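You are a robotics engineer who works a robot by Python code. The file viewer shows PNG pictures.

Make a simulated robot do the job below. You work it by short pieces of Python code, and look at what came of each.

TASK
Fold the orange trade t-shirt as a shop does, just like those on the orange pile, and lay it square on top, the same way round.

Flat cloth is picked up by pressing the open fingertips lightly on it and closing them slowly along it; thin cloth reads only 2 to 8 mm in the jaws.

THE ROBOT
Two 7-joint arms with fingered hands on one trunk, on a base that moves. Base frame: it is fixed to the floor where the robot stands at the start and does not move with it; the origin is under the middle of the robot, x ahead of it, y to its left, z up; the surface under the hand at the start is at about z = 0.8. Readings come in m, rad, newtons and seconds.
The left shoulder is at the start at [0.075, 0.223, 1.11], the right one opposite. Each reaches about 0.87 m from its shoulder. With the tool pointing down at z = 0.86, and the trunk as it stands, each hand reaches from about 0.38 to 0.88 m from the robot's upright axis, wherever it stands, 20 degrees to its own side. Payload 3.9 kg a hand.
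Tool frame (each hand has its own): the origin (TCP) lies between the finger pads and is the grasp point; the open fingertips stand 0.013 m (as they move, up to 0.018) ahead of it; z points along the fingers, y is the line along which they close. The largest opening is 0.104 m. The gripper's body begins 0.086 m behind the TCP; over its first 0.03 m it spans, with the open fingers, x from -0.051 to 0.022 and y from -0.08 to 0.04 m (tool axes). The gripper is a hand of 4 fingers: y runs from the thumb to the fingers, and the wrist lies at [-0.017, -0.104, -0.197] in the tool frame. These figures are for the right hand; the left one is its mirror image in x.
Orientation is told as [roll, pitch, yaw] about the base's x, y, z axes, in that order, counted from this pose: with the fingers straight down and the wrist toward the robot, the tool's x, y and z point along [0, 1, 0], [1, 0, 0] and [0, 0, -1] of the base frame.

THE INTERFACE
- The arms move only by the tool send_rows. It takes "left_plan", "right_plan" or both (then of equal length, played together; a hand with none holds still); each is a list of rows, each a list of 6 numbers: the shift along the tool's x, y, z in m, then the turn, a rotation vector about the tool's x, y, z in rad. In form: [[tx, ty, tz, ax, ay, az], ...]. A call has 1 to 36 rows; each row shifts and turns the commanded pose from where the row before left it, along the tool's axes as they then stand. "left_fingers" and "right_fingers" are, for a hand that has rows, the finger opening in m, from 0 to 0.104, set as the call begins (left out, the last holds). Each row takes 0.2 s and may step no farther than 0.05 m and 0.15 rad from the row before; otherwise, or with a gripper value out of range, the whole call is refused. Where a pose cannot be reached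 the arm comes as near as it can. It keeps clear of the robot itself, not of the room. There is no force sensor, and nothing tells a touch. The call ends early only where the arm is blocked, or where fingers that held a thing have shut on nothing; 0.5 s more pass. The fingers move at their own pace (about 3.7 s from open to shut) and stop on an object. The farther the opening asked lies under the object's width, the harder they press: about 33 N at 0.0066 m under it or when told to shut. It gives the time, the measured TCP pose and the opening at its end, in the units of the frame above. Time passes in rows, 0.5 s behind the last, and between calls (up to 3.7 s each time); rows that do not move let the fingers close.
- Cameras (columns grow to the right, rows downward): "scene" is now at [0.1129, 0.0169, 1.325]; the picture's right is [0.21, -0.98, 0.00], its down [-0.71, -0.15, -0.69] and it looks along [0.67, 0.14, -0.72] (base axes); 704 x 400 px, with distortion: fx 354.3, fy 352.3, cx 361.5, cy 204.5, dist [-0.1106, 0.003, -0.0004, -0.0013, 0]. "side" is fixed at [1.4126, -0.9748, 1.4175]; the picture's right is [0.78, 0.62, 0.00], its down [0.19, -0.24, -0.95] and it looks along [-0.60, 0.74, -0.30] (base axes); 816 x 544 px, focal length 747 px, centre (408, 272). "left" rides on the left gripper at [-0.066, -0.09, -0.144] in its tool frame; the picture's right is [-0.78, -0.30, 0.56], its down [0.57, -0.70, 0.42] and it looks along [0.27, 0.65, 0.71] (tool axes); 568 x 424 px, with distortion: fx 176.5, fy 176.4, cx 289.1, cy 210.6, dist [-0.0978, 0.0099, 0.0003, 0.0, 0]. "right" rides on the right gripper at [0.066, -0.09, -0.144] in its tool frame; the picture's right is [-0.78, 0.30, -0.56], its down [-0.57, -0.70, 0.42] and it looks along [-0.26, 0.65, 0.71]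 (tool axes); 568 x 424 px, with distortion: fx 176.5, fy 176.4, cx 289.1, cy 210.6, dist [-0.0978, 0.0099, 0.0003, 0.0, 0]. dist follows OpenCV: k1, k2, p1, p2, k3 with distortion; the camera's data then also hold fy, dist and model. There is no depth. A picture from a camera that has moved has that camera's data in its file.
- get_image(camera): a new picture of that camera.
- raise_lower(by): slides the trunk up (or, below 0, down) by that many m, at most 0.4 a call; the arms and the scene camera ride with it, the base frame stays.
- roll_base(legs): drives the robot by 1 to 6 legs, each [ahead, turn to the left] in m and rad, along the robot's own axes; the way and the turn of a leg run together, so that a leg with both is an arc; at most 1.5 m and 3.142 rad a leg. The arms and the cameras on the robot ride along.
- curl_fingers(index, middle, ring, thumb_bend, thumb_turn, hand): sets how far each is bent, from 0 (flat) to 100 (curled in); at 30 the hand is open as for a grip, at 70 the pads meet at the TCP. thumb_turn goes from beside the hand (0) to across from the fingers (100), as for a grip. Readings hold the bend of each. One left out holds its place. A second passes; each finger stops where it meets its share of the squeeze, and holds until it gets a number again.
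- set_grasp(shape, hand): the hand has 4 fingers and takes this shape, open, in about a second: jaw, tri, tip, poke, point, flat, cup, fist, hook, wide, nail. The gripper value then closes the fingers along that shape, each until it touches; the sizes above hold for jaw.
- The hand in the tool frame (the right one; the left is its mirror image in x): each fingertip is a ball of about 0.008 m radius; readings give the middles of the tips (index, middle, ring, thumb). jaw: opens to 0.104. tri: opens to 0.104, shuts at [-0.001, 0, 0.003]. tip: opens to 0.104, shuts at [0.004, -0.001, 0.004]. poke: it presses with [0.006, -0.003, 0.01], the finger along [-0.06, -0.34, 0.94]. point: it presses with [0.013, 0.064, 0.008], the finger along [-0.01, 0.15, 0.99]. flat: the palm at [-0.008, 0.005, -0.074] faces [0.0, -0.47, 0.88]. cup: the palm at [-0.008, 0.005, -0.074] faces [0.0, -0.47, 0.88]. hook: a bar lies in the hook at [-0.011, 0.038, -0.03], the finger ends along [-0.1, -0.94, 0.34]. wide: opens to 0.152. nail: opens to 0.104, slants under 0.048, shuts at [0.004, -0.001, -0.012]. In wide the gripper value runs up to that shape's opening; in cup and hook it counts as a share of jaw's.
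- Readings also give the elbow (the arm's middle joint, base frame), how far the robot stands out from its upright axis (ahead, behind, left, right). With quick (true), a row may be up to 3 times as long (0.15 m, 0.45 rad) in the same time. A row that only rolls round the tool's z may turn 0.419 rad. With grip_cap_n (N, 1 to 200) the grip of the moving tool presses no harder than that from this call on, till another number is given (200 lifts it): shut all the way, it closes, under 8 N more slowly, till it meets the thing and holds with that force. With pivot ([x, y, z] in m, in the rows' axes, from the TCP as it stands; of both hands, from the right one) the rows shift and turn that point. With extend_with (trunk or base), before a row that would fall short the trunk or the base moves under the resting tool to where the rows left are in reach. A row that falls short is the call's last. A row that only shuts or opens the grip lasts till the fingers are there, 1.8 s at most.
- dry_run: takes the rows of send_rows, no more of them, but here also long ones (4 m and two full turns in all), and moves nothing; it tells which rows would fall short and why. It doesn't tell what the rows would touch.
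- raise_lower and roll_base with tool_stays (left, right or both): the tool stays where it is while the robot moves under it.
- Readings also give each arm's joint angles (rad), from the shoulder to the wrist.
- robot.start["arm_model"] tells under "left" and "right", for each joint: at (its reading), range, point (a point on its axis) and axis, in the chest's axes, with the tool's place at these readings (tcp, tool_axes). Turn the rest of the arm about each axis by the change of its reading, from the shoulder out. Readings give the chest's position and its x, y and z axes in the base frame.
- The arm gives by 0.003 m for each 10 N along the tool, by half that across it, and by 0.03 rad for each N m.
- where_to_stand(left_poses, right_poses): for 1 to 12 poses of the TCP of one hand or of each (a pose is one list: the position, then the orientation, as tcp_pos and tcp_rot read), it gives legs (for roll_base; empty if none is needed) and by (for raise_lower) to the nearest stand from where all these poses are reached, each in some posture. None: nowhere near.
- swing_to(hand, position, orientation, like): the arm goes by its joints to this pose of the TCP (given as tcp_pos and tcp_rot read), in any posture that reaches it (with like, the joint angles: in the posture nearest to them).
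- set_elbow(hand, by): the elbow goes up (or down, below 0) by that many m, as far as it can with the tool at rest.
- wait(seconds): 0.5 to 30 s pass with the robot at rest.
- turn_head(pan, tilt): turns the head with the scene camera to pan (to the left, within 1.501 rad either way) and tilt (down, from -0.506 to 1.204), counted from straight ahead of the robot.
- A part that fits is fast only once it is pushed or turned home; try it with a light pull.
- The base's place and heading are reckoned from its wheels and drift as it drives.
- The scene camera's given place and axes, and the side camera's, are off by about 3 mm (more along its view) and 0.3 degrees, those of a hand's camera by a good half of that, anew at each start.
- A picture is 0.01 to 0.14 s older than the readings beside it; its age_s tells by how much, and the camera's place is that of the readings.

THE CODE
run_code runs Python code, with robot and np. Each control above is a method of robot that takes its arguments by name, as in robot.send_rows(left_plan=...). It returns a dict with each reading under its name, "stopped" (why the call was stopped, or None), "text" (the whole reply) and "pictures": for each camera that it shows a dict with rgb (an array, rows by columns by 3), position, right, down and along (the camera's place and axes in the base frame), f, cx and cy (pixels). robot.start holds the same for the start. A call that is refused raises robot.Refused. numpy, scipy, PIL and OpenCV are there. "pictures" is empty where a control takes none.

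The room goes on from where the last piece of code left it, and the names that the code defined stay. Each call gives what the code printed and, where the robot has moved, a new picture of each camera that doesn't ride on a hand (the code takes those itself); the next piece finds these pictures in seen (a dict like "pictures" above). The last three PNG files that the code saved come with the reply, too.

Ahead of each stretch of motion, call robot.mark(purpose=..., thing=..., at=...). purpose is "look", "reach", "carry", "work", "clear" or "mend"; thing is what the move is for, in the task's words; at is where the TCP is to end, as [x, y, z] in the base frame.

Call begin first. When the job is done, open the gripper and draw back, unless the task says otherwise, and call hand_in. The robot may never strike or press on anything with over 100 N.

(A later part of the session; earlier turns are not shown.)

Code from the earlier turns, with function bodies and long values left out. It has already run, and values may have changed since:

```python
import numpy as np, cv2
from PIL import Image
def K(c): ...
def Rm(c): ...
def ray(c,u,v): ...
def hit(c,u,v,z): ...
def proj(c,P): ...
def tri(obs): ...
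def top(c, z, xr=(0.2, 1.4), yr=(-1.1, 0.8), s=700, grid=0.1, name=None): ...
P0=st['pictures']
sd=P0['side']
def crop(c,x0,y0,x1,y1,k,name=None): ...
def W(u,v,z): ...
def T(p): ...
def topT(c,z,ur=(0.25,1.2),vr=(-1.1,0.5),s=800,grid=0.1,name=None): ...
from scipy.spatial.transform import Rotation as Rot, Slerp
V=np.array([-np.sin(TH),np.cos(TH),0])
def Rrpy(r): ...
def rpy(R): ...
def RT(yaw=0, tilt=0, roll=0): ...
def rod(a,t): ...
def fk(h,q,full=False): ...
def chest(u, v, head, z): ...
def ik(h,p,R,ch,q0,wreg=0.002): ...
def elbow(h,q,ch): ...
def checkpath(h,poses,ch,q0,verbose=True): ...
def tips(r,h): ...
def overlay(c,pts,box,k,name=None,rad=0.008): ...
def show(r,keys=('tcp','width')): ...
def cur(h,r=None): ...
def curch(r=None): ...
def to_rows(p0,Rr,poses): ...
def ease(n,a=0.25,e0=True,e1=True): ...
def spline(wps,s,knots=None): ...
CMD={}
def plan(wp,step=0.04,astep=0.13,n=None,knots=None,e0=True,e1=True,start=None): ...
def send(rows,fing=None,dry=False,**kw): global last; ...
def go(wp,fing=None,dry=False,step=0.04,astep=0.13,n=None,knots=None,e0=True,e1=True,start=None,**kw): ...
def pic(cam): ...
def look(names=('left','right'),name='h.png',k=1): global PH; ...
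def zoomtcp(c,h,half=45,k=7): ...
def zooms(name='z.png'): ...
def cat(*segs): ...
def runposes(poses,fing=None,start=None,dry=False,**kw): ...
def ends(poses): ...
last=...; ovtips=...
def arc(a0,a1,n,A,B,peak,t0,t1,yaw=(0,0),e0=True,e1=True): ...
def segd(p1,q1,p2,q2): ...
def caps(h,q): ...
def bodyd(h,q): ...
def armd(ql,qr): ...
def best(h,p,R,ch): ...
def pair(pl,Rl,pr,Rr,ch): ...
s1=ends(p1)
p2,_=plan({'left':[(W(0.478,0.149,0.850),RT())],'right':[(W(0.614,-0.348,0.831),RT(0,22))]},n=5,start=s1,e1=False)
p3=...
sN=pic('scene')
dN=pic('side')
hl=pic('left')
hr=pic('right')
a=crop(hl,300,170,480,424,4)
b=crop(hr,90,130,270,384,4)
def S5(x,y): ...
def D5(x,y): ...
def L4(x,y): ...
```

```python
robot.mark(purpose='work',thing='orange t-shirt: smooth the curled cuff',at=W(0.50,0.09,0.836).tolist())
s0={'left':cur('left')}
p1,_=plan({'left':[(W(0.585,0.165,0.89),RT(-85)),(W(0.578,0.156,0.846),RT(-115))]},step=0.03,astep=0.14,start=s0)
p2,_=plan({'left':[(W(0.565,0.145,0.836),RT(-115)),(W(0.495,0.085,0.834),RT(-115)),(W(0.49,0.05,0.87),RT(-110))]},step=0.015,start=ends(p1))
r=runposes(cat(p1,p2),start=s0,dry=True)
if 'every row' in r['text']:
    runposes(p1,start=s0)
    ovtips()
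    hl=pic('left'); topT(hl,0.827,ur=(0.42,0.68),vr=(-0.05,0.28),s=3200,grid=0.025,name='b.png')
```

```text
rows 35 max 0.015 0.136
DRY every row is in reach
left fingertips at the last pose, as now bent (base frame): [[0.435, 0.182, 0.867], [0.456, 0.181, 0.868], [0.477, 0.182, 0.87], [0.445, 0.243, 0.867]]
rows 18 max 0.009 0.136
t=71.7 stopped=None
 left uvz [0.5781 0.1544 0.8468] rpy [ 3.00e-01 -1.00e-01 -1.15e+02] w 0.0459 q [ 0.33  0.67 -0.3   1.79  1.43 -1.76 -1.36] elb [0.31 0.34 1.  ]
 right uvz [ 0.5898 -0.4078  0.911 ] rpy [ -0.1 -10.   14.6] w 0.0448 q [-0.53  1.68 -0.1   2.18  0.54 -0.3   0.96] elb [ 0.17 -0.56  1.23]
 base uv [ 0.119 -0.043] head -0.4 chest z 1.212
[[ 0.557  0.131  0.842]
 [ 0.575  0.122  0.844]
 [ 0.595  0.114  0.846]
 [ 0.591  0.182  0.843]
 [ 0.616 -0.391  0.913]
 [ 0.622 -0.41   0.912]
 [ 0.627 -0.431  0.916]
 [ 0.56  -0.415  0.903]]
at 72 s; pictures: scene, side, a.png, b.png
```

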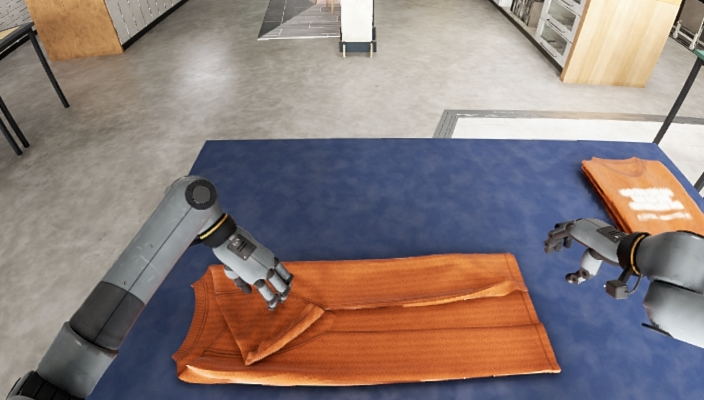

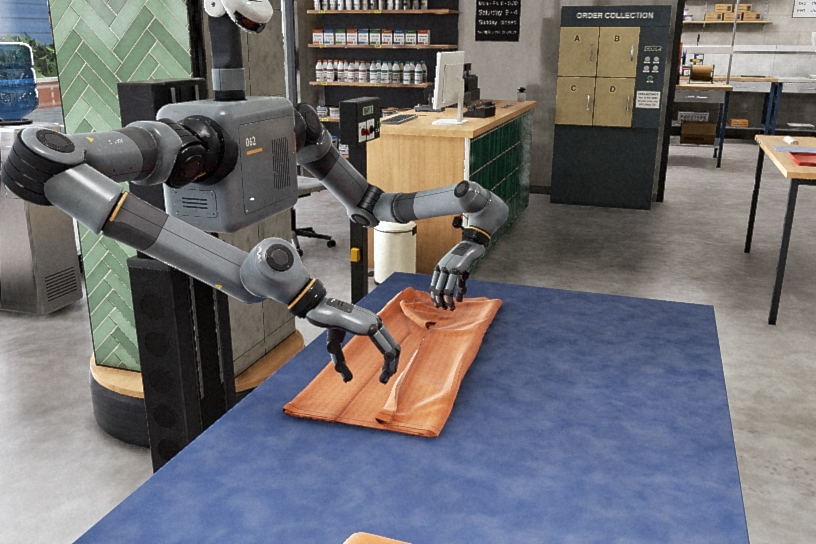

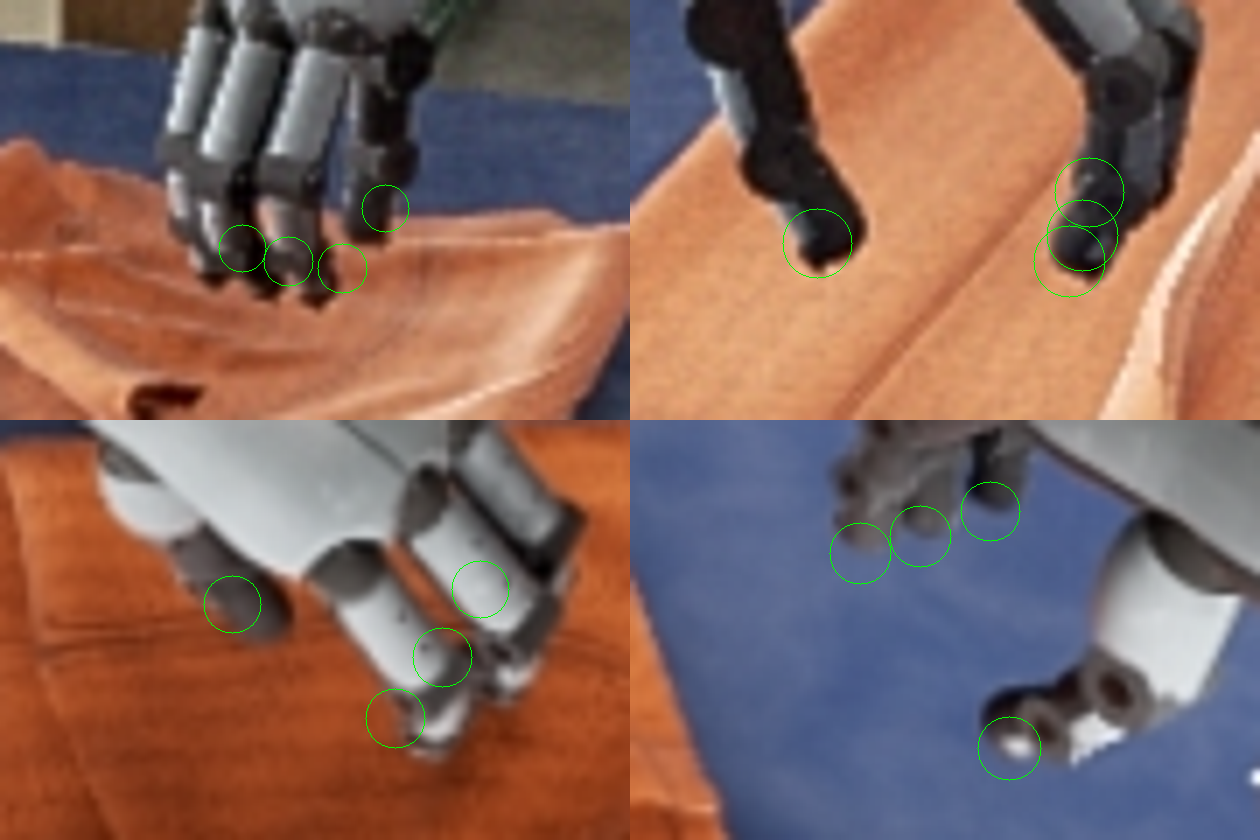

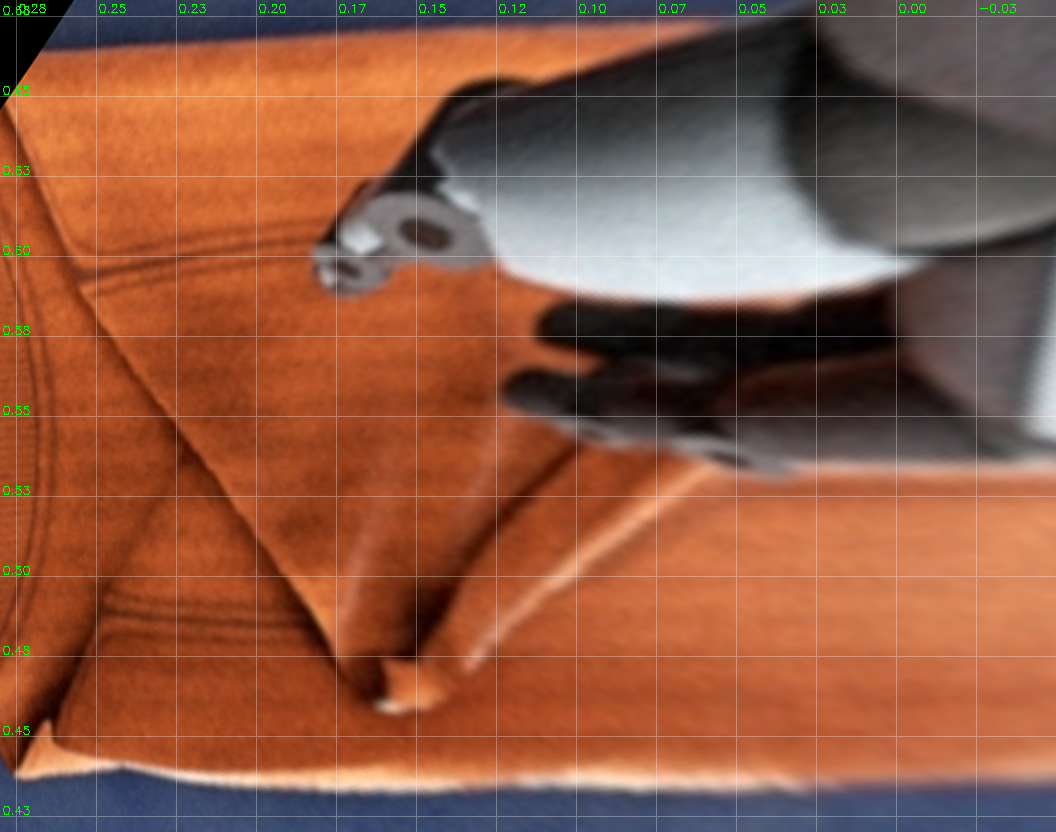

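```python
p2,_=plan({'left':[(W(0.568,0.147,0.8335),RT(-115)),(W(0.493,0.08,0.832),RT(-115)),(W(0.49,0.05,0.875),RT(-110))]},step=0.015,start=dict(left=CMD['left']))
runposes(p2,start=dict(left=CMD['left']))
sN=pic('scene'); dN=pic('side'); hl=pic('left')
a=crop(sN,190,250,370,390,4); b=crop(dN,360,260,540,400,4)
Image.fromarray(np.hstack([a,b])).save('a.png')
topT(hl,0.822,ur=(0.38,0.72),vr=(-0.1,0.35),s=2600,grid=0.025,name='b.png');
```

```text
rows 19 max 0.014 0.016
t=75.8 stopped=None
 left uvz [0.4907 0.0494 0.8756] rpy [ 2.0e-01  1.0e-01 -1.1e+02] w 0.0459 q [ 0.18  0.61 -0.43  2.21  1.28 -1.67 -0.96] elb [0.27 0.33 0.97]
 right uvz [ 0.5898 -0.4079  0.911 ] rpy [ -0.1 -10.   14.6] w 0.0448 q [-0.53  1.68 -0.1   2.18  0.54 -0.3   0.96] elb [ 0.17 -0.56  1.23]
 base uv [ 0.119 -0.043] head -0.4 chest z 1.212
at 76 s; pictures: scene, side, a.png, b.png
```

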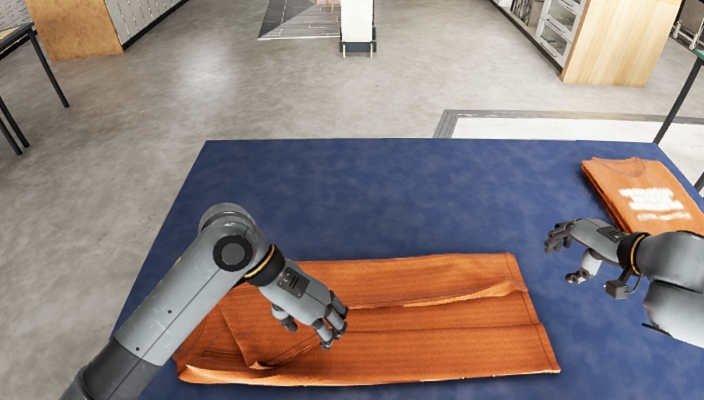

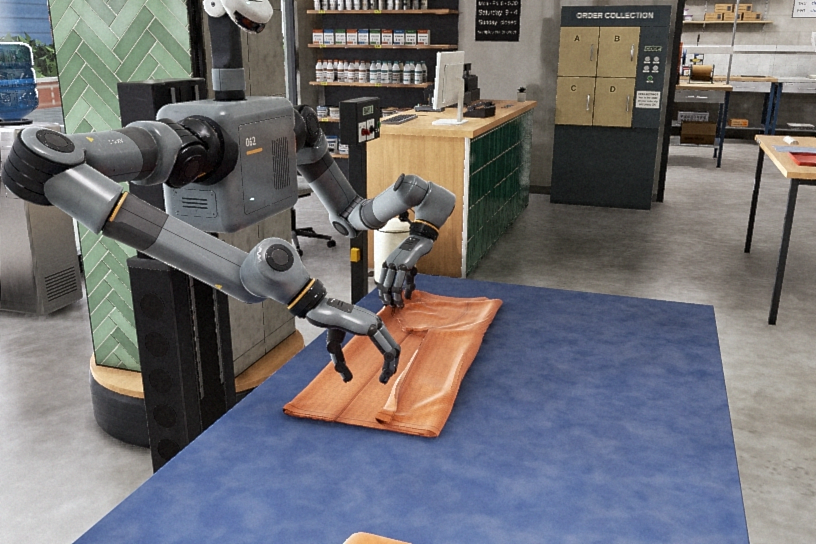

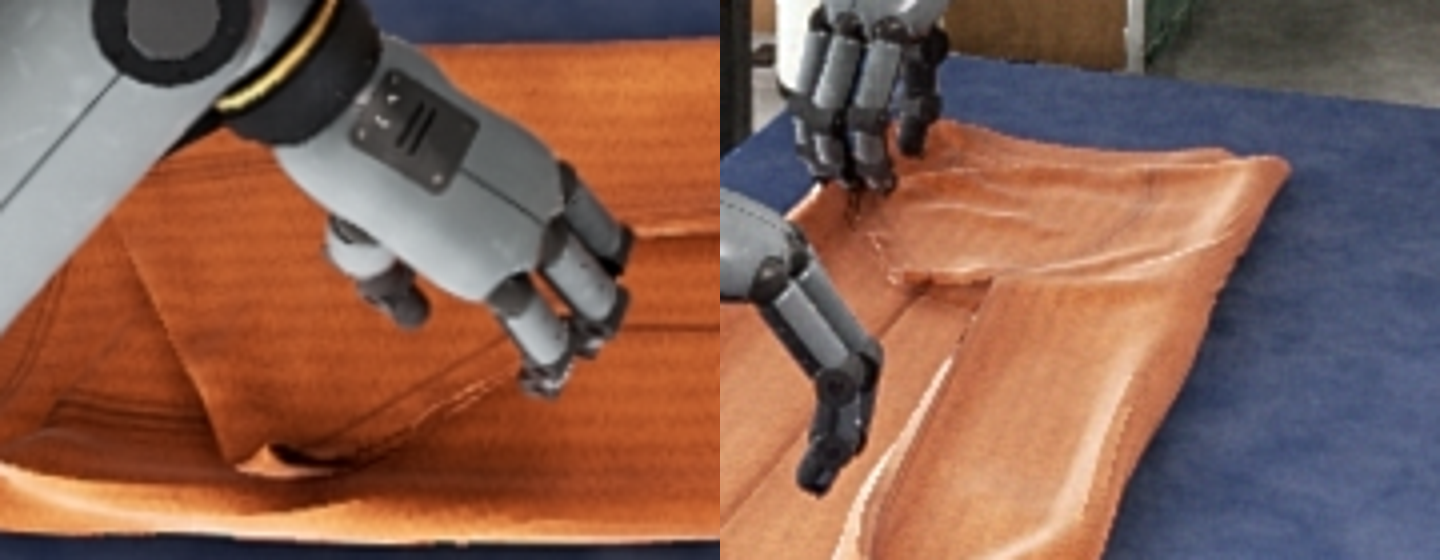

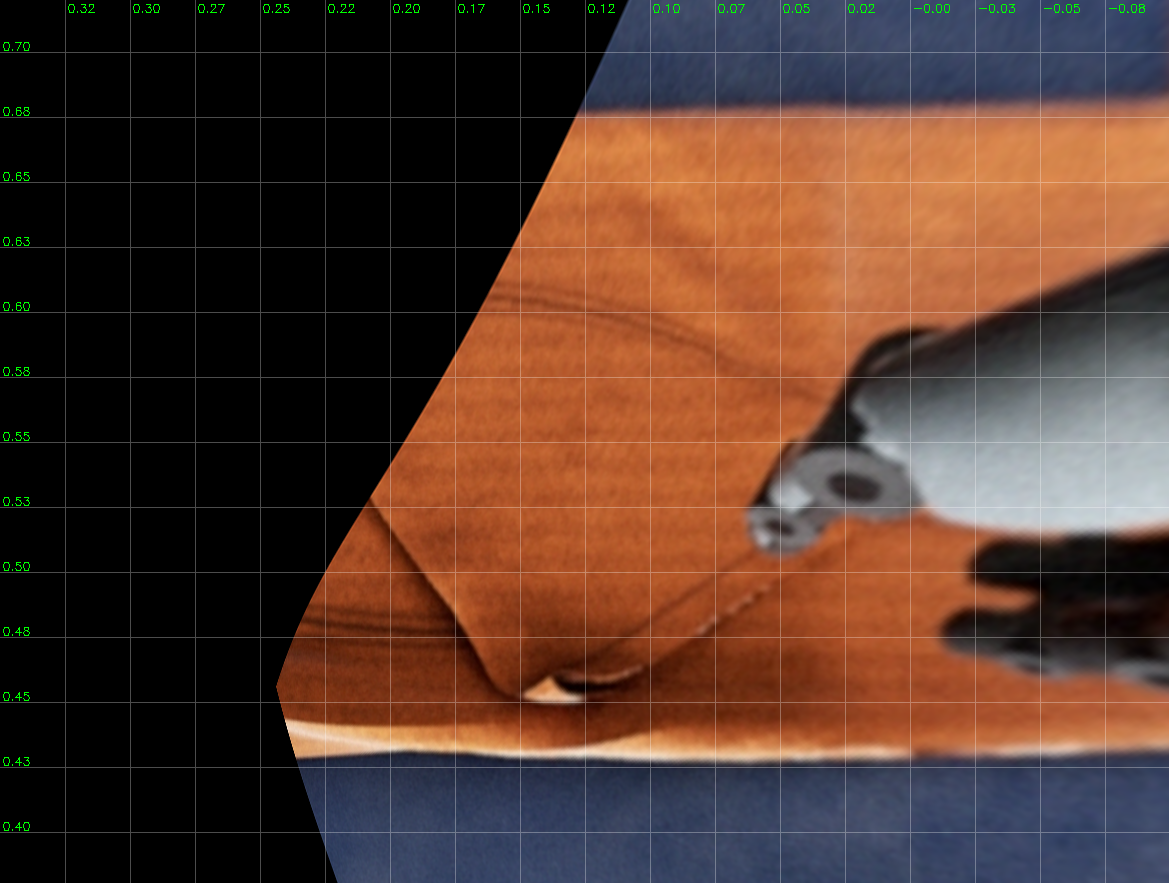

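```python
hr=pic('right')
a=topT(P0['right'],0.0,ur=(-1.0,2.2),vr=(-3.0,0.0),s=220,grid=0.5); b=topT(hr,0.0,ur=(-1.0,2.2),vr=(-3.0,0.0),s=220,grid=0.5)
Image.fromarray(np.hstack([a,b])).save('a.png')
a=topT(P0['scene'],0.0,ur=(0,3.2),vr=(-3.0,0.0),s=220,grid=0.5)
Image.fromarray(a).save('b.png')
crop(P0['right'],280,200,568,424,4,'c.png');
```

```text
at 76 s; pictures: a.png, b.png, c.png
```

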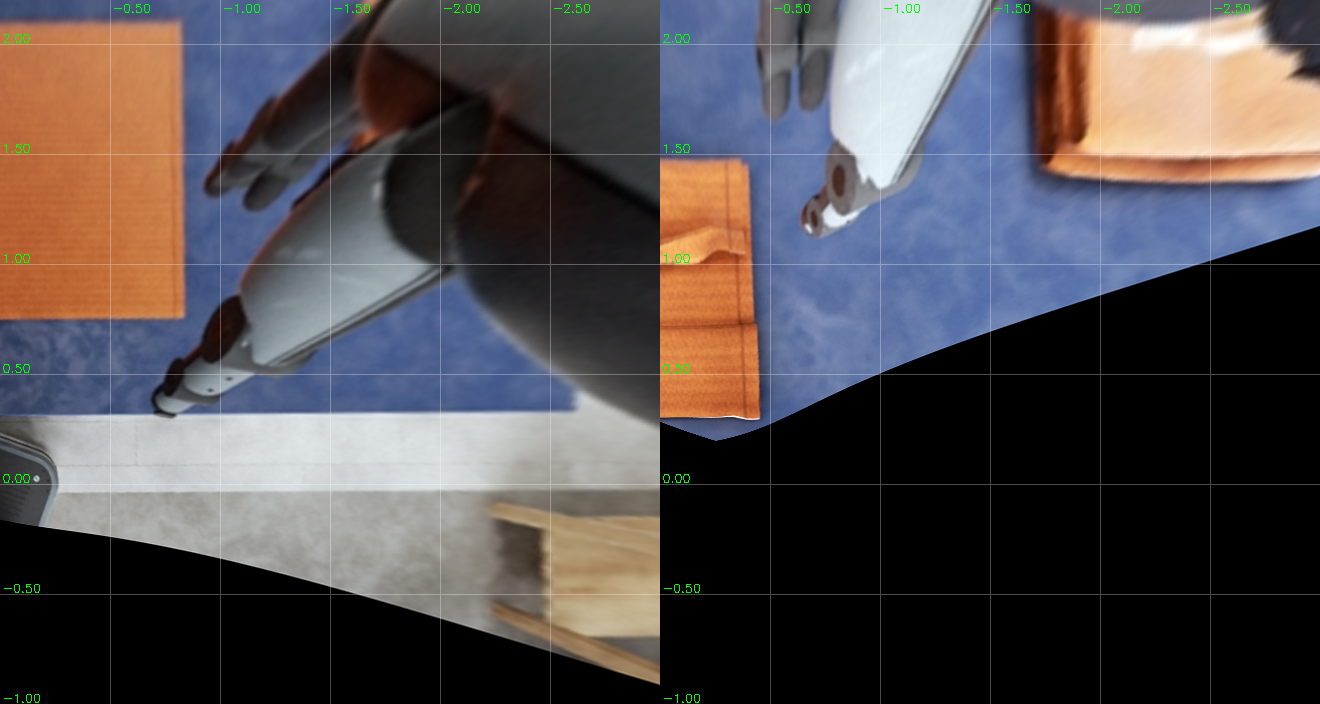

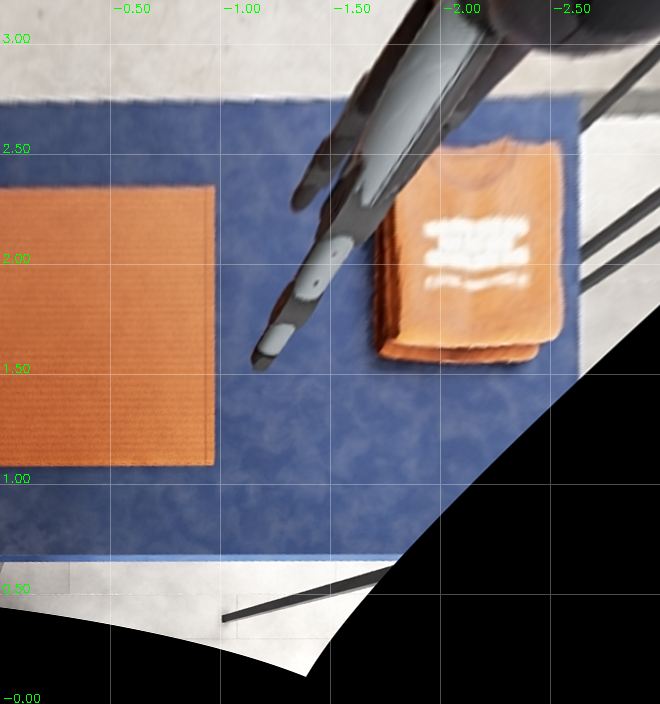

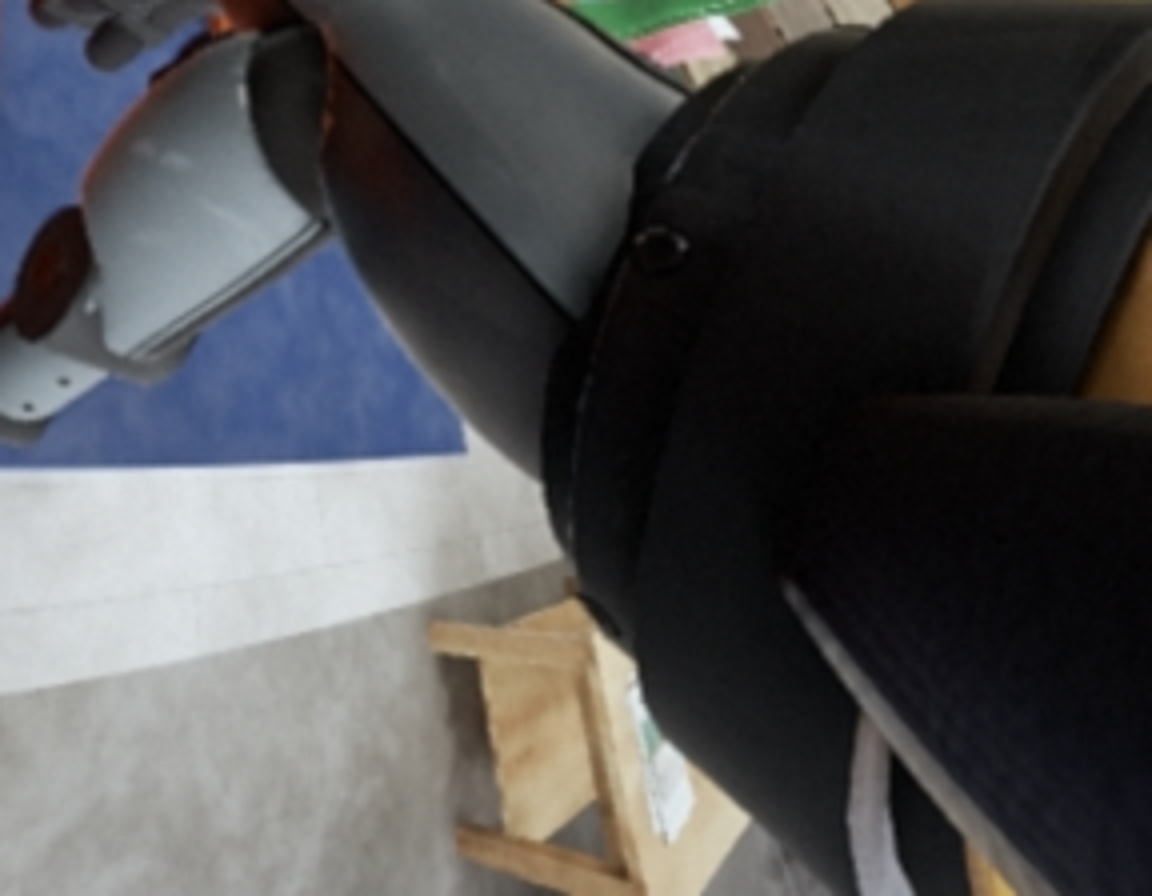

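```python
hl=pic('left'); sN=pic('scene')
im=crop(hl,0,0,568,424,2).copy()
for z in np.arange(0,1.45,0.1):
    uv=proj(hl,W(1.0,-1.396,z))[0]; cv2.circle(im,(int(uv[0]*2),int(uv[1]*2)),2,(0,255,0),-1)
Image.fromarray(im).save('a.png')
print(T(hit(sN,655,141,0)), T(sd['position']))
im=crop(P0['scene'],554,0,704,200,5).copy()
for z in np.arange(0,1.45,0.1):
    uv=proj(P0['scene'],W(1.0,-1.396,z))[0]; cv2.circle(im,(int((uv[0]-554)*5),int(uv[1]*5)),3,(0,255,0),-1)
Image.fromarray(im).save('b.png')
```

```text
[ 2.35811157 -2.36464148  0.        ] [ 0.99888645 -1.39567176  1.4175    ]
at 76 s; pictures: a.png, b.png
```

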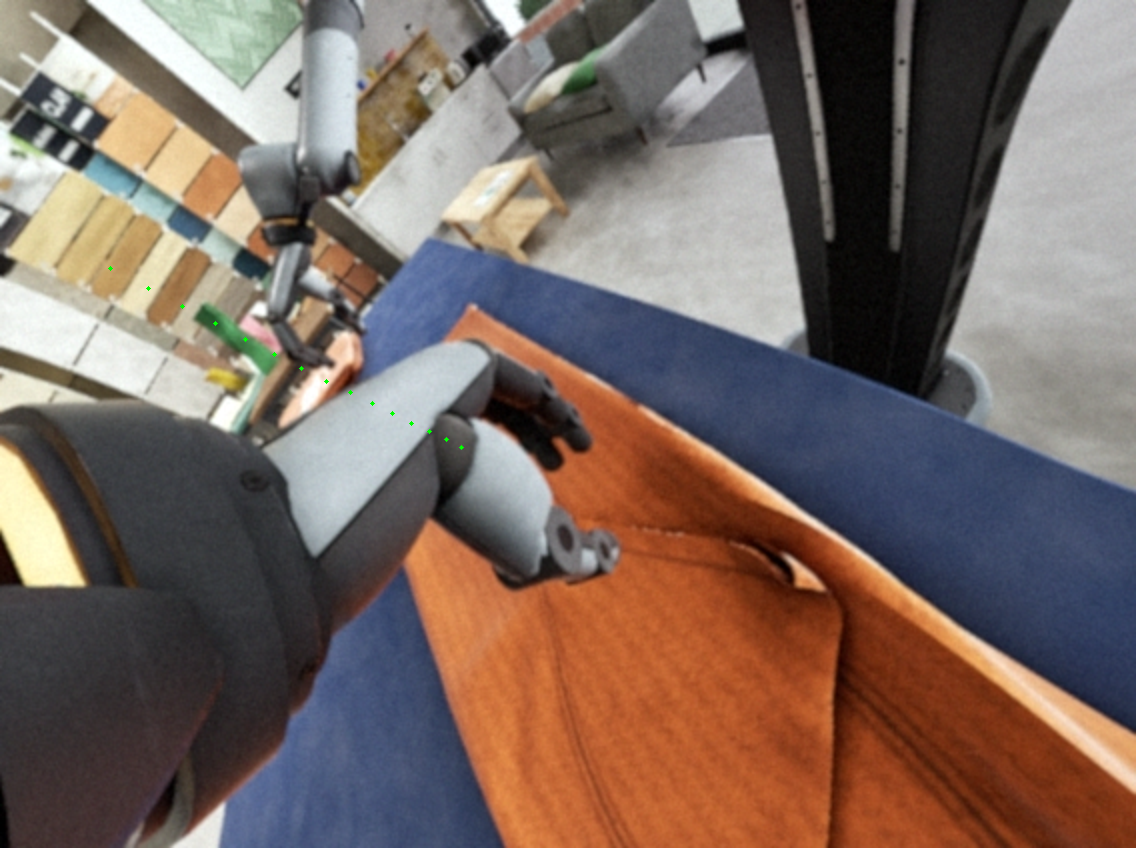

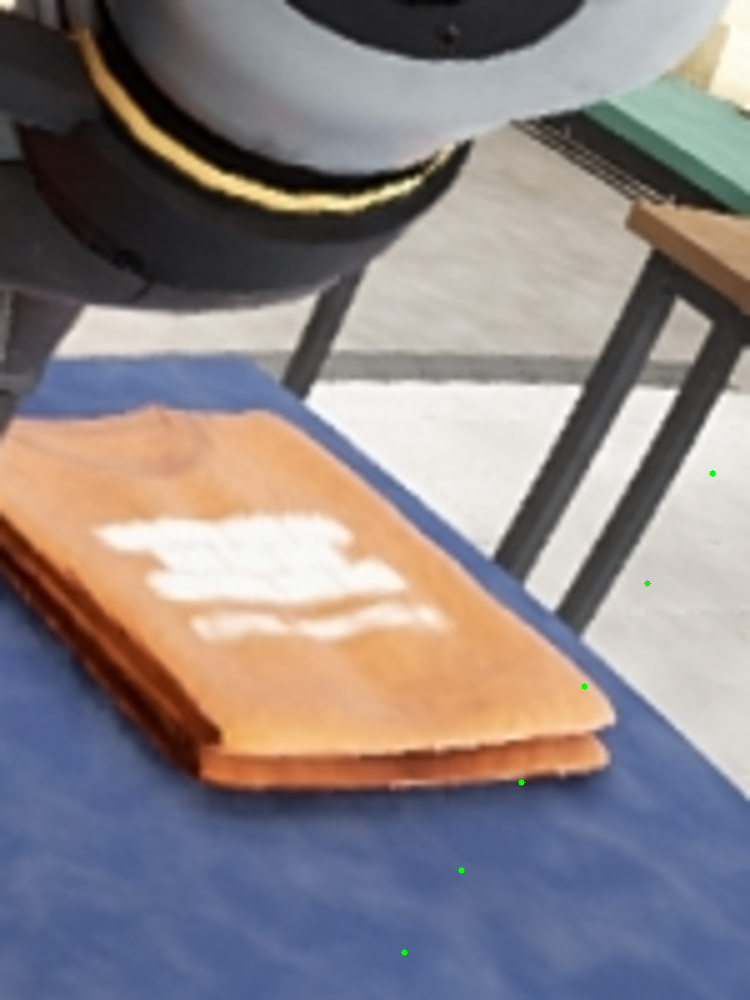

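```python
ch=chest(0.119,-0.043,-15,1.21)
Lp=[(W(0.6,-0.1,0.86),RT(-90)),(W(0.6,-0.34,0.835),RT(-90)),(W(0.668,-0.35,0.815),RT(-90)),(W(0.663,-0.2,0.96),RT(-90,5)),(W(0.658,-0.05,1.05),RT(-90,15)),(W(0.65,0.1,0.97),RT(-90,20)),(W(0.645,0.25,0.85),RT(-90,15)),(W(0.645,0.25,0.815),RT(-90,0))]
Rp=[(W(0.48,-0.48,0.9),RT(30)),(W(0.46,-0.38,0.85),RT(90)),(W(0.458,-0.37,0.805),RT(90)),(W(0.455,-0.2,0.95),RT(90,15)),(W(0.452,-0.05,1.04),RT(90,15)),(W(0.448,0.1,0.96),RT(90,8)),(W(0.445,0.24,0.84),RT(90,0)),(W(0.445,0.24,0.805),RT(90,0))]
ol=checkpath('left',Lp,ch,last['left_joint angles']); orr=checkpath('right',Rp,ch,last['right_joint angles'])
print([(round(armd(a[0],b[0]),2),round(bodyd('left',a[0]),2),round(bodyd('right',b[0]),2)) for a,b in zip(ol,orr)])
print('other table corner',T(hit(P0['scene'],682,42,0.75)))
```

```text
l [ 0.6  -0.1   0.86] err 0.000 0.00 [ 0.27  0.52 -0.48  2.04  0.96 -1.4  -0.51] elb [0.38 0.25 0.97]
l [ 0.6  -0.34  0.84] err 0.000 0.00 [ 0.75  0.07 -0.83  1.36  0.8  -1.13 -0.31] elb [0.45 0.07 1.01]
l [ 0.67 -0.35  0.82] err 0.000 0.00 [ 0.97  0.02 -0.84  0.94  1.04 -0.98 -0.52] elb [0.47 0.03 1.06]
l [ 0.66 -0.2   0.96] err 0.000 0.00 [ 0.74  0.54 -0.62  1.79  1.19 -1.28 -0.34] elb [0.49 0.2  1.04]
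l [ 0.66 -0.05  1.05] err 0.000 0.00 [ 0.47  0.83 -0.14  2.07  1.59 -1.38 -0.48] elb [0.44 0.31 1.05]
l [0.65 0.1  0.97] err 0.000 0.00 [ 0.04  0.88  0.2   1.98  1.82 -1.45 -0.94] elb [0.34 0.36 1.03]
l [0.64 0.25 0.85] err 0.000 0.00 [-0.1   0.96  0.21  1.6   1.86 -1.53 -1.41] elb [0.31 0.39 1.04]
l [0.64 0.25 0.82] err 0.000 0.00 [-0.1   1.04  0.04  1.71  1.66 -1.38 -1.3 ] elb [0.31 0.39 1.06]
r [ 0.48 -0.48  0.9 ] err 0.000 0.00 [-0.82  2.28  0.03  2.02  0.46  0.27  1.07] elb [ 0.15 -0.53  1.35]
r [ 0.46 -0.38  0.85] err 0.026 0.05 [-1.11  2.53  0.3   1.88  0.06  0.71  0.72] elb [ 0.23 -0.51  1.34]
r [ 0.46 -0.37  0.8 ] err 0.055 0.09 [-1.11  2.53  0.25  1.98  0.15  0.58  0.59] elb [ 0.23 -0.51  1.34]
r [ 0.46 -0.2   0.95] err 0.009 0.02 [-1.11  2.53  0.61  2.13  0.17  0.64  0.91] elb [ 0.24 -0.5   1.34]
r [ 0.45 -0.05  1.04] err 0.041 0.07 [-1.11  2.53  1.02  2.29 -0.03  0.43  1.44] elb [ 0.24 -0.49  1.35]
r [0.45 0.1  0.96] err 0.185 0.19 [-1.11  2.53  1.01  2.47 -0.06  0.17  1.45] elb [ 0.24 -0.49  1.35]
r [0.44 0.24 0.84] err 0.363 0.26 [-1.11  2.53  1.01  2.47 -0.49  0.16  1.87] elb [ 0.24 -0.49  1.35]
r [0.44 0.24 0.8 ] err 0.382 0.24 [-1.11  2.53  0.97  2.47 -0.51  0.15  1.85] elb [ 0.24 -0.49  1.35]
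[(np.float64(0.32), np.float64(0.11), np.float64(0.18)), (np.float64(0.09), np.float64(0.07), np.float64(0.16)), (np.float64(0.15), np.float64(0.09), np.float64(0.16)), (np.float64(0.13), np.float64(0.14), np.float64(0.16)), (np.float64(0.15), np.float64(0.17), np.float64(0.14)), (np.float64(0.2), np.float64(0.18), np.float64(0.08)), (np.float64(0.2), np.float64(0.19), np.float64(0.05)), (np.float64(0.21), np.float64(0.19), np.float64(0.05))]
other table corner [ 1.6592497  -2.03614394  0.75      ]
at 76 s; pictures: none, as the robot has not moved
```

```python
for p,R in Rp[1:]:
    print(np.round(T(p),2))
    for q,l,b in best('right',p,R,ch): print('   ',np.round(q,2),round(l,2),round(b,2),np.round(T(elbow('right',q,ch)),2))
# same path seen from the present stand (turned by +14.6 deg about the base)
def rebase(pose,dh):
    b=last['robot x, y, heading']; c=np.array([b[0],b[1],0]); Rz=Rot.from_euler('z',np.radians(-dh)).as_matrix()
    return c+Rz@(pose[0]-c),Rz@pose[1]
def dry_long(paths,dh=0):
    rows={h:to_rows(*cur(h),[rebase(p,dh) for p in ps]) for h,ps in paths.items()}
    r=robot.dry_run(**{h+'_plan':v for h,v in rows.items()}); print([l for l in r['text'].split('\n') if 'fingertips' not in l])
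dry_long({'left':Lp,'right':Rp},-14.6)
```

```text
[ 0.46 -0.38  0.85]
    [ 0.1   0.88 -0.21  2.03  1.53 -1.6  -1.23] 0.41 0.17 [ 0.13 -0.5   1.02]
    [ 0.41  1.35 -0.7   2.04  1.9  -1.15 -1.29] 0.47 0.21 [ 0.15 -0.56  1.15]
    [ 0.71  1.46 -1.05  2.05  2.05 -1.01 -1.36] 0.47 0.21 [ 0.17 -0.57  1.2 ]
[ 0.46 -0.37  0.8 ]
    [ 0.08  0.85 -0.29  1.98  1.46 -1.52 -1.29] 0.48 0.16 [ 0.12 -0.49  1.01]
    [ 0.39  1.27 -0.77  1.99  1.81 -1.1  -1.31] 0.52 0.2 [ 0.15 -0.56  1.12]
    [ 0.64  1.37 -1.07  2.    1.95 -0.96 -1.36] 0.52 0.21 [ 0.18 -0.56  1.17]
[ 0.46 -0.2   0.95]
    [ 0.18  0.69 -0.28  2.33  1.6  -1.53 -0.81] 0.18 0.14 [ 0.16 -0.47  0.99]
    [ 0.56  1.25 -0.7   2.34  1.98 -0.98 -0.92] 0.17 0.2 [ 0.19 -0.56  1.14]
    [ 0.56  1.25 -0.7   2.34  1.98 -0.99 -0.92] 0.17 0.2 [ 0.19 -0.56  1.14]
[ 0.45 -0.05  1.04]
    [ 0.57  0.5  -0.61  2.41  1.38 -1.43 -0.3 ] 0.1 0.12 [ 0.28 -0.43  1.  ]
    [ 0.91  0.89 -0.86  2.43  1.62 -0.98 -0.27] 0.08 0.16 [ 0.3  -0.5   1.12]
    [ 1.02  0.96 -0.95  2.44  1.68 -0.88 -0.28] 0.08 0.16 [ 0.31 -0.51  1.16]
[0.45 0.1  0.96]
    [ 0.76  0.18 -1.1   2.09  0.97 -1.26 -0.12] 0.42 0.08 [ 0.34 -0.33  1.01]
    [ 1.26  0.42 -1.39  2.12  1.16 -0.79  0.14] 0.39 0.11 [ 0.41 -0.38  1.14]
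    [ 1.35  0.44 -1.45  2.13  1.19 -0.7   0.19] 0.39 0.11 [ 0.42 -0.38  1.17]
[0.44 0.24 0.84]
    [ 0.85 -0.28 -1.37  1.4   0.83 -1.04 -0.11] 0.12 0.04 [ 0.35 -0.2   1.02]
    [ 1.23 -0.2  -1.56  1.43  1.08 -0.77  0.12] 0.2 0.08 [ 0.4  -0.21  1.1 ]
    [ 1.32 -0.2  -1.61  1.44  1.13 -0.71  0.17] 0.21 0.09 [ 0.41 -0.2   1.12]
[0.44 0.24 0.8 ]
    [ 0.79 -0.3  -1.4   1.31  0.8  -0.99 -0.17] 0.1 0.03 [ 0.33 -0.19  1.01]
    [ 1.16 -0.24 -1.61  1.35  1.05 -0.73  0.07] 0.17 0.07 [ 0.39 -0.2   1.08]
    [ 1.24 -0.23 -1.65  1.36  1.1  -0.67  0.12] 0.17 0.08 [ 0.4 -0.2  1.1]
['every row is in reach']
at 76 s; pictures: scene, side
```

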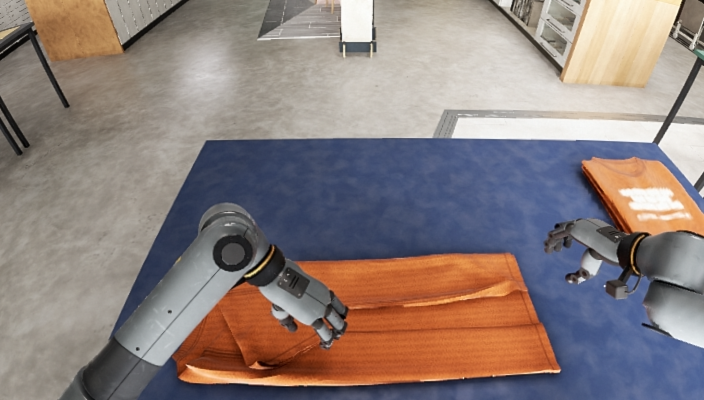

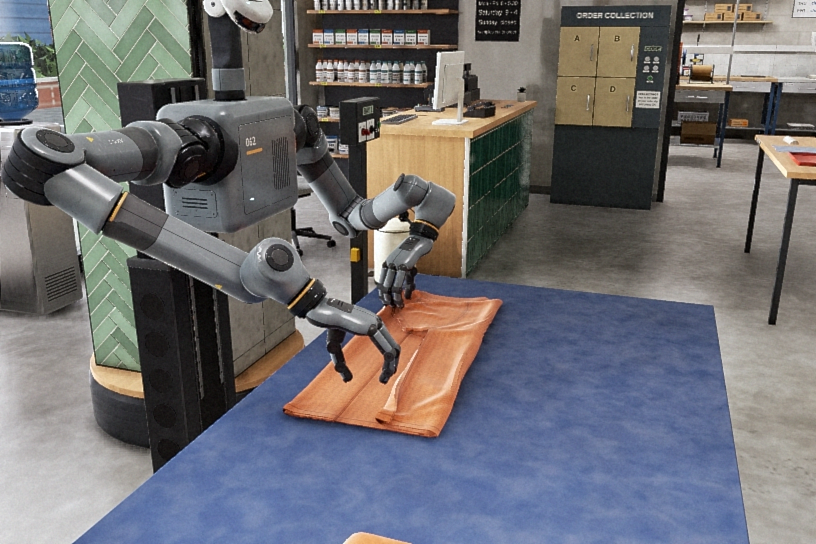

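```python
robot.mark(purpose='reach',thing='orange t-shirt hem corners',at=W(0.458,-0.37,0.81).tolist())
last=robot.roll_base(legs=[[0,float(np.radians(-13.8))]]); show(last)
s0={h:cur(h) for h in ('left','right')}
pa,_=plan({'left':[(W(0.585,-0.06,0.862),RT(-95)),(W(0.603,-0.12,0.833),RT(-90))]},n=8,start=s0,e1=False)
pb,_=plan({'left':[(W(0.603,-0.365,0.831),RT(-90))]},n=13,start=ends(pa),e0=False)
pc,_=plan({'left':[(W(0.615,-0.372,0.85),RT(-90)),(W(0.668,-0.352,0.858),RT(-90))]},n=6,start=ends(pb))
pr,_=plan({'right':[(W(0.455,-0.46,0.90),RT(50)),(W(0.455,-0.375,0.845),RT(90))]},n=27,start=s0)
poses=cat(pa,pb,pc,pr)
r=runposes(poses,start=s0,dry=True)
if 'every row' in r['text']:
    runposes(poses,start=s0,fing={'left':0.034,'right':0.034})
    hl=pic('left'); hr=pic('right')
    a=topT(hl,0.815,ur=(0.52,0.76),vr=(-0.45,-0.22),s=2800,grid=0.025); b=topT(hr,0.803,ur=(0.38,0.62),vr=(-0.45,-0.22),s=2800,grid=0.025)
    Image.fromarray(np.hstack([a,b])).save('b.png'); ovtips(); crop(pic('side'),260,330,540,470,5,'c.png')
```

```text
t=77.7 stopped=None
 left uvz [ 0.5021 -0.0432  0.8753] rpy [ 1.000e-01  1.000e-01 -1.238e+02] w 0.0459 q [ 0.15  0.6  -0.42  2.25  1.26 -1.68 -0.95] elb [0.35 0.29 0.97]
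 right uvz [ 0.4893 -0.5105  0.9099] rpy [ 0.1 -9.9  0.9] w 0.0448 q [-0.65  1.65  0.02  2.21  0.52 -0.3   0.94] elb [ 0.04 -0.55  1.23]
 base uv [ 0.119 -0.042] head -14.1 chest z 1.213
rows 27 max 0.035 0.104
DRY every row is in reach
left fingertips at the last pose, as now bent (base frame): [[0.747, -0.136, 0.854], [0.767, -0.13, 0.855], [0.787, -0.122, 0.857], [0.736, -0.075, 0.855]]
right fingertips at the last pose, as now bent (base frame): [[0.535, -0.173, 0.841], [0.554, -0.166, 0.841], [0.574, -0.158, 0.845], [0.565, -0.227, 0.842]]
rows 27 max 0.035 0.104
t=85.2 stopped=None
 left uvz [ 0.6675 -0.3504  0.8583] rpy [ -0.1  -0.2 -90.2] w 0.0337 q [ 1.02  0.06 -0.87  1.03  1.09 -1.02 -0.45] elb [0.48 0.04 1.07]
 right uvz [ 0.4549 -0.3743  0.8457] rpy [-0.1 -0.2 90. ] w 0.0329 q [ 0.15  1.16 -0.39  2.06  1.71 -1.32 -1.25] elb [ 0.13 -0.54  1.09]
 base uv [ 0.119 -0.042] head -14.1 chest z 1.214
[[ 0.659 -0.375  0.855]
 [ 0.678 -0.376  0.854]
 [ 0.699 -0.376  0.858]
 [ 0.668 -0.325  0.855]
 [ 0.446 -0.349  0.842]
 [ 0.466 -0.349  0.841]
 [ 0.486 -0.349  0.845]
 [ 0.454 -0.4    0.843]]
at 85 s; pictures: scene, side, b.png, a.png, c.png
```

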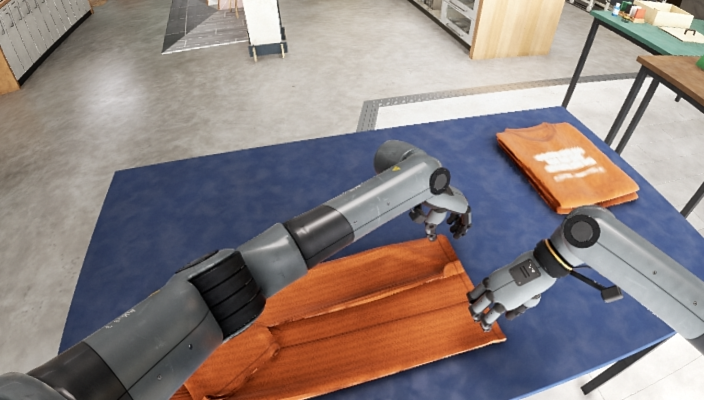

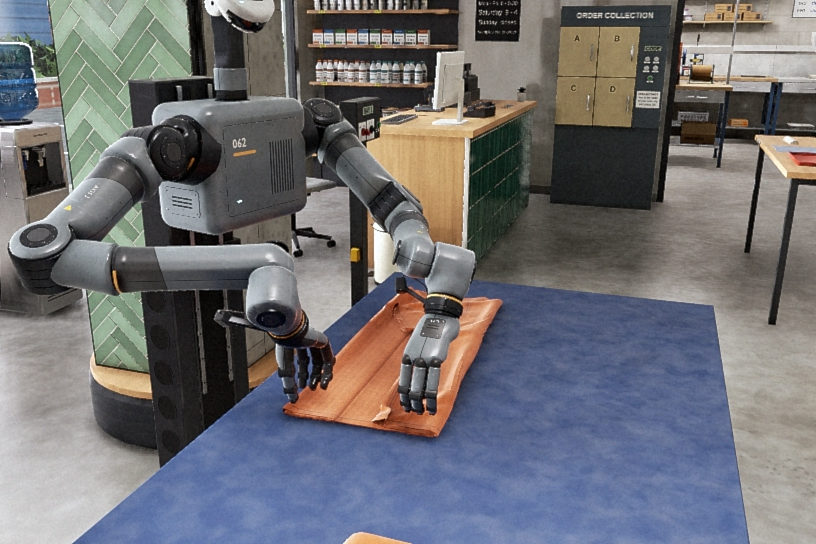

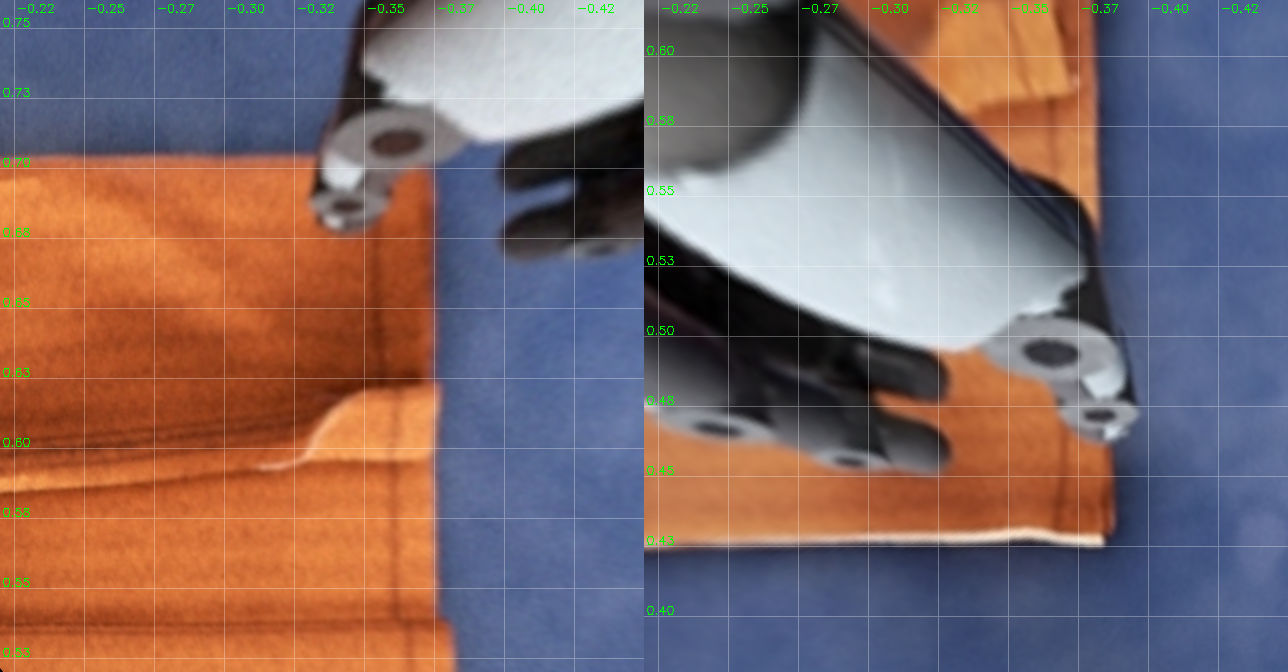

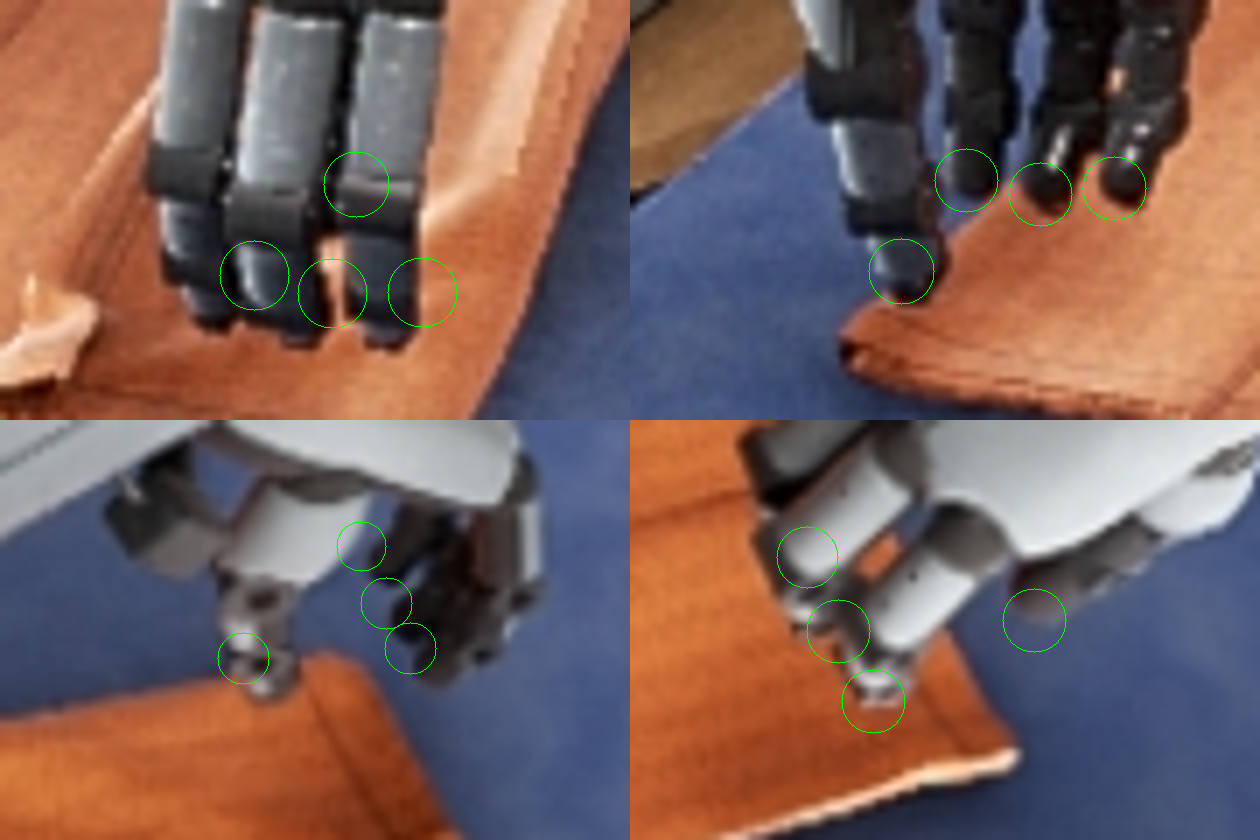

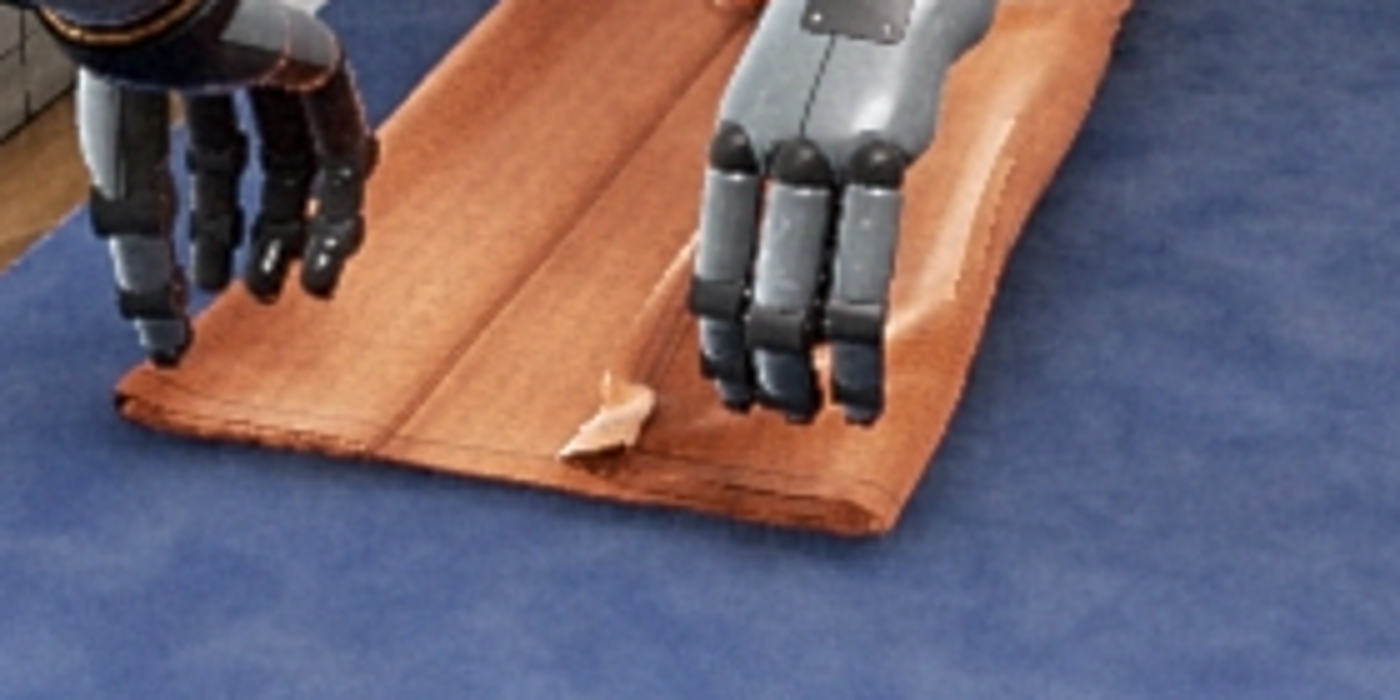

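```python
zl,zr=0.817,0.806
go({'left':[(W(0.669,-0.355,0.84),RT(-90)),(W(0.669,-0.355,zl),RT(-90))],'right':[(W(0.457,-0.366,0.83),RT(90)),(W(0.457,-0.366,zr),RT(90))]},n=5)
dl=T(last['left_tcp_pos'])[2]-zl; dr=T(last['right_tcp_pos'])[2]-zr; print('give',dl,dr)
if 0.0025<dl<0.009 and 0.0025<dr<0.009:
    s0=dict(CMD)
    poses={h:[(s0[h][0]+V*0.015*min(1,(i+1)/6),s0[h][1]) for i in range(8)] for h in s0}
    runposes(poses,fing={'left':0.0,'right':0.0},start=s0)
zooms()
```

```text
rows 5
t=86.7 stopped=None
 left uvz [ 0.6676 -0.3553  0.8199] rpy [  0.   -0.1 -89.9] w 0.0340 q [ 1.03 -0.01 -0.89  0.86  1.11 -0.94 -0.54] elb [0.47 0.02 1.07]
 right uvz [ 0.4569 -0.3643  0.8114] rpy [-0.2 -0.1 90.2] w 0.0333 q [ 0.16  1.09 -0.48  2.01  1.64 -1.29 -1.27] elb [ 0.13 -0.53  1.07]
 base uv [ 0.119 -0.042] head -14.1 chest z 1.214
give 0.0029000000000000137 0.00539999999999996
rows 8 max 0.003 0.0
t=88.8 stopped=None
 left uvz [ 0.6675 -0.34    0.8206] rpy [  0.2  -0.2 -89.9] w 0.0000 q [ 0.98  0.04 -0.89  0.96  1.09 -0.96 -0.51] elb [0.48 0.04 1.06]
 right uvz [ 0.4569 -0.3484  0.8115] rpy [-0.3  0.2 90.1] w 0.0019 q [ 0.17  1.08 -0.5   2.04  1.6  -1.28 -1.23] elb [ 0.14 -0.53  1.07]
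 base uv [ 0.119 -0.042] head -14.1 chest z 1.214
at 89 s; pictures: scene, side, z.png
```

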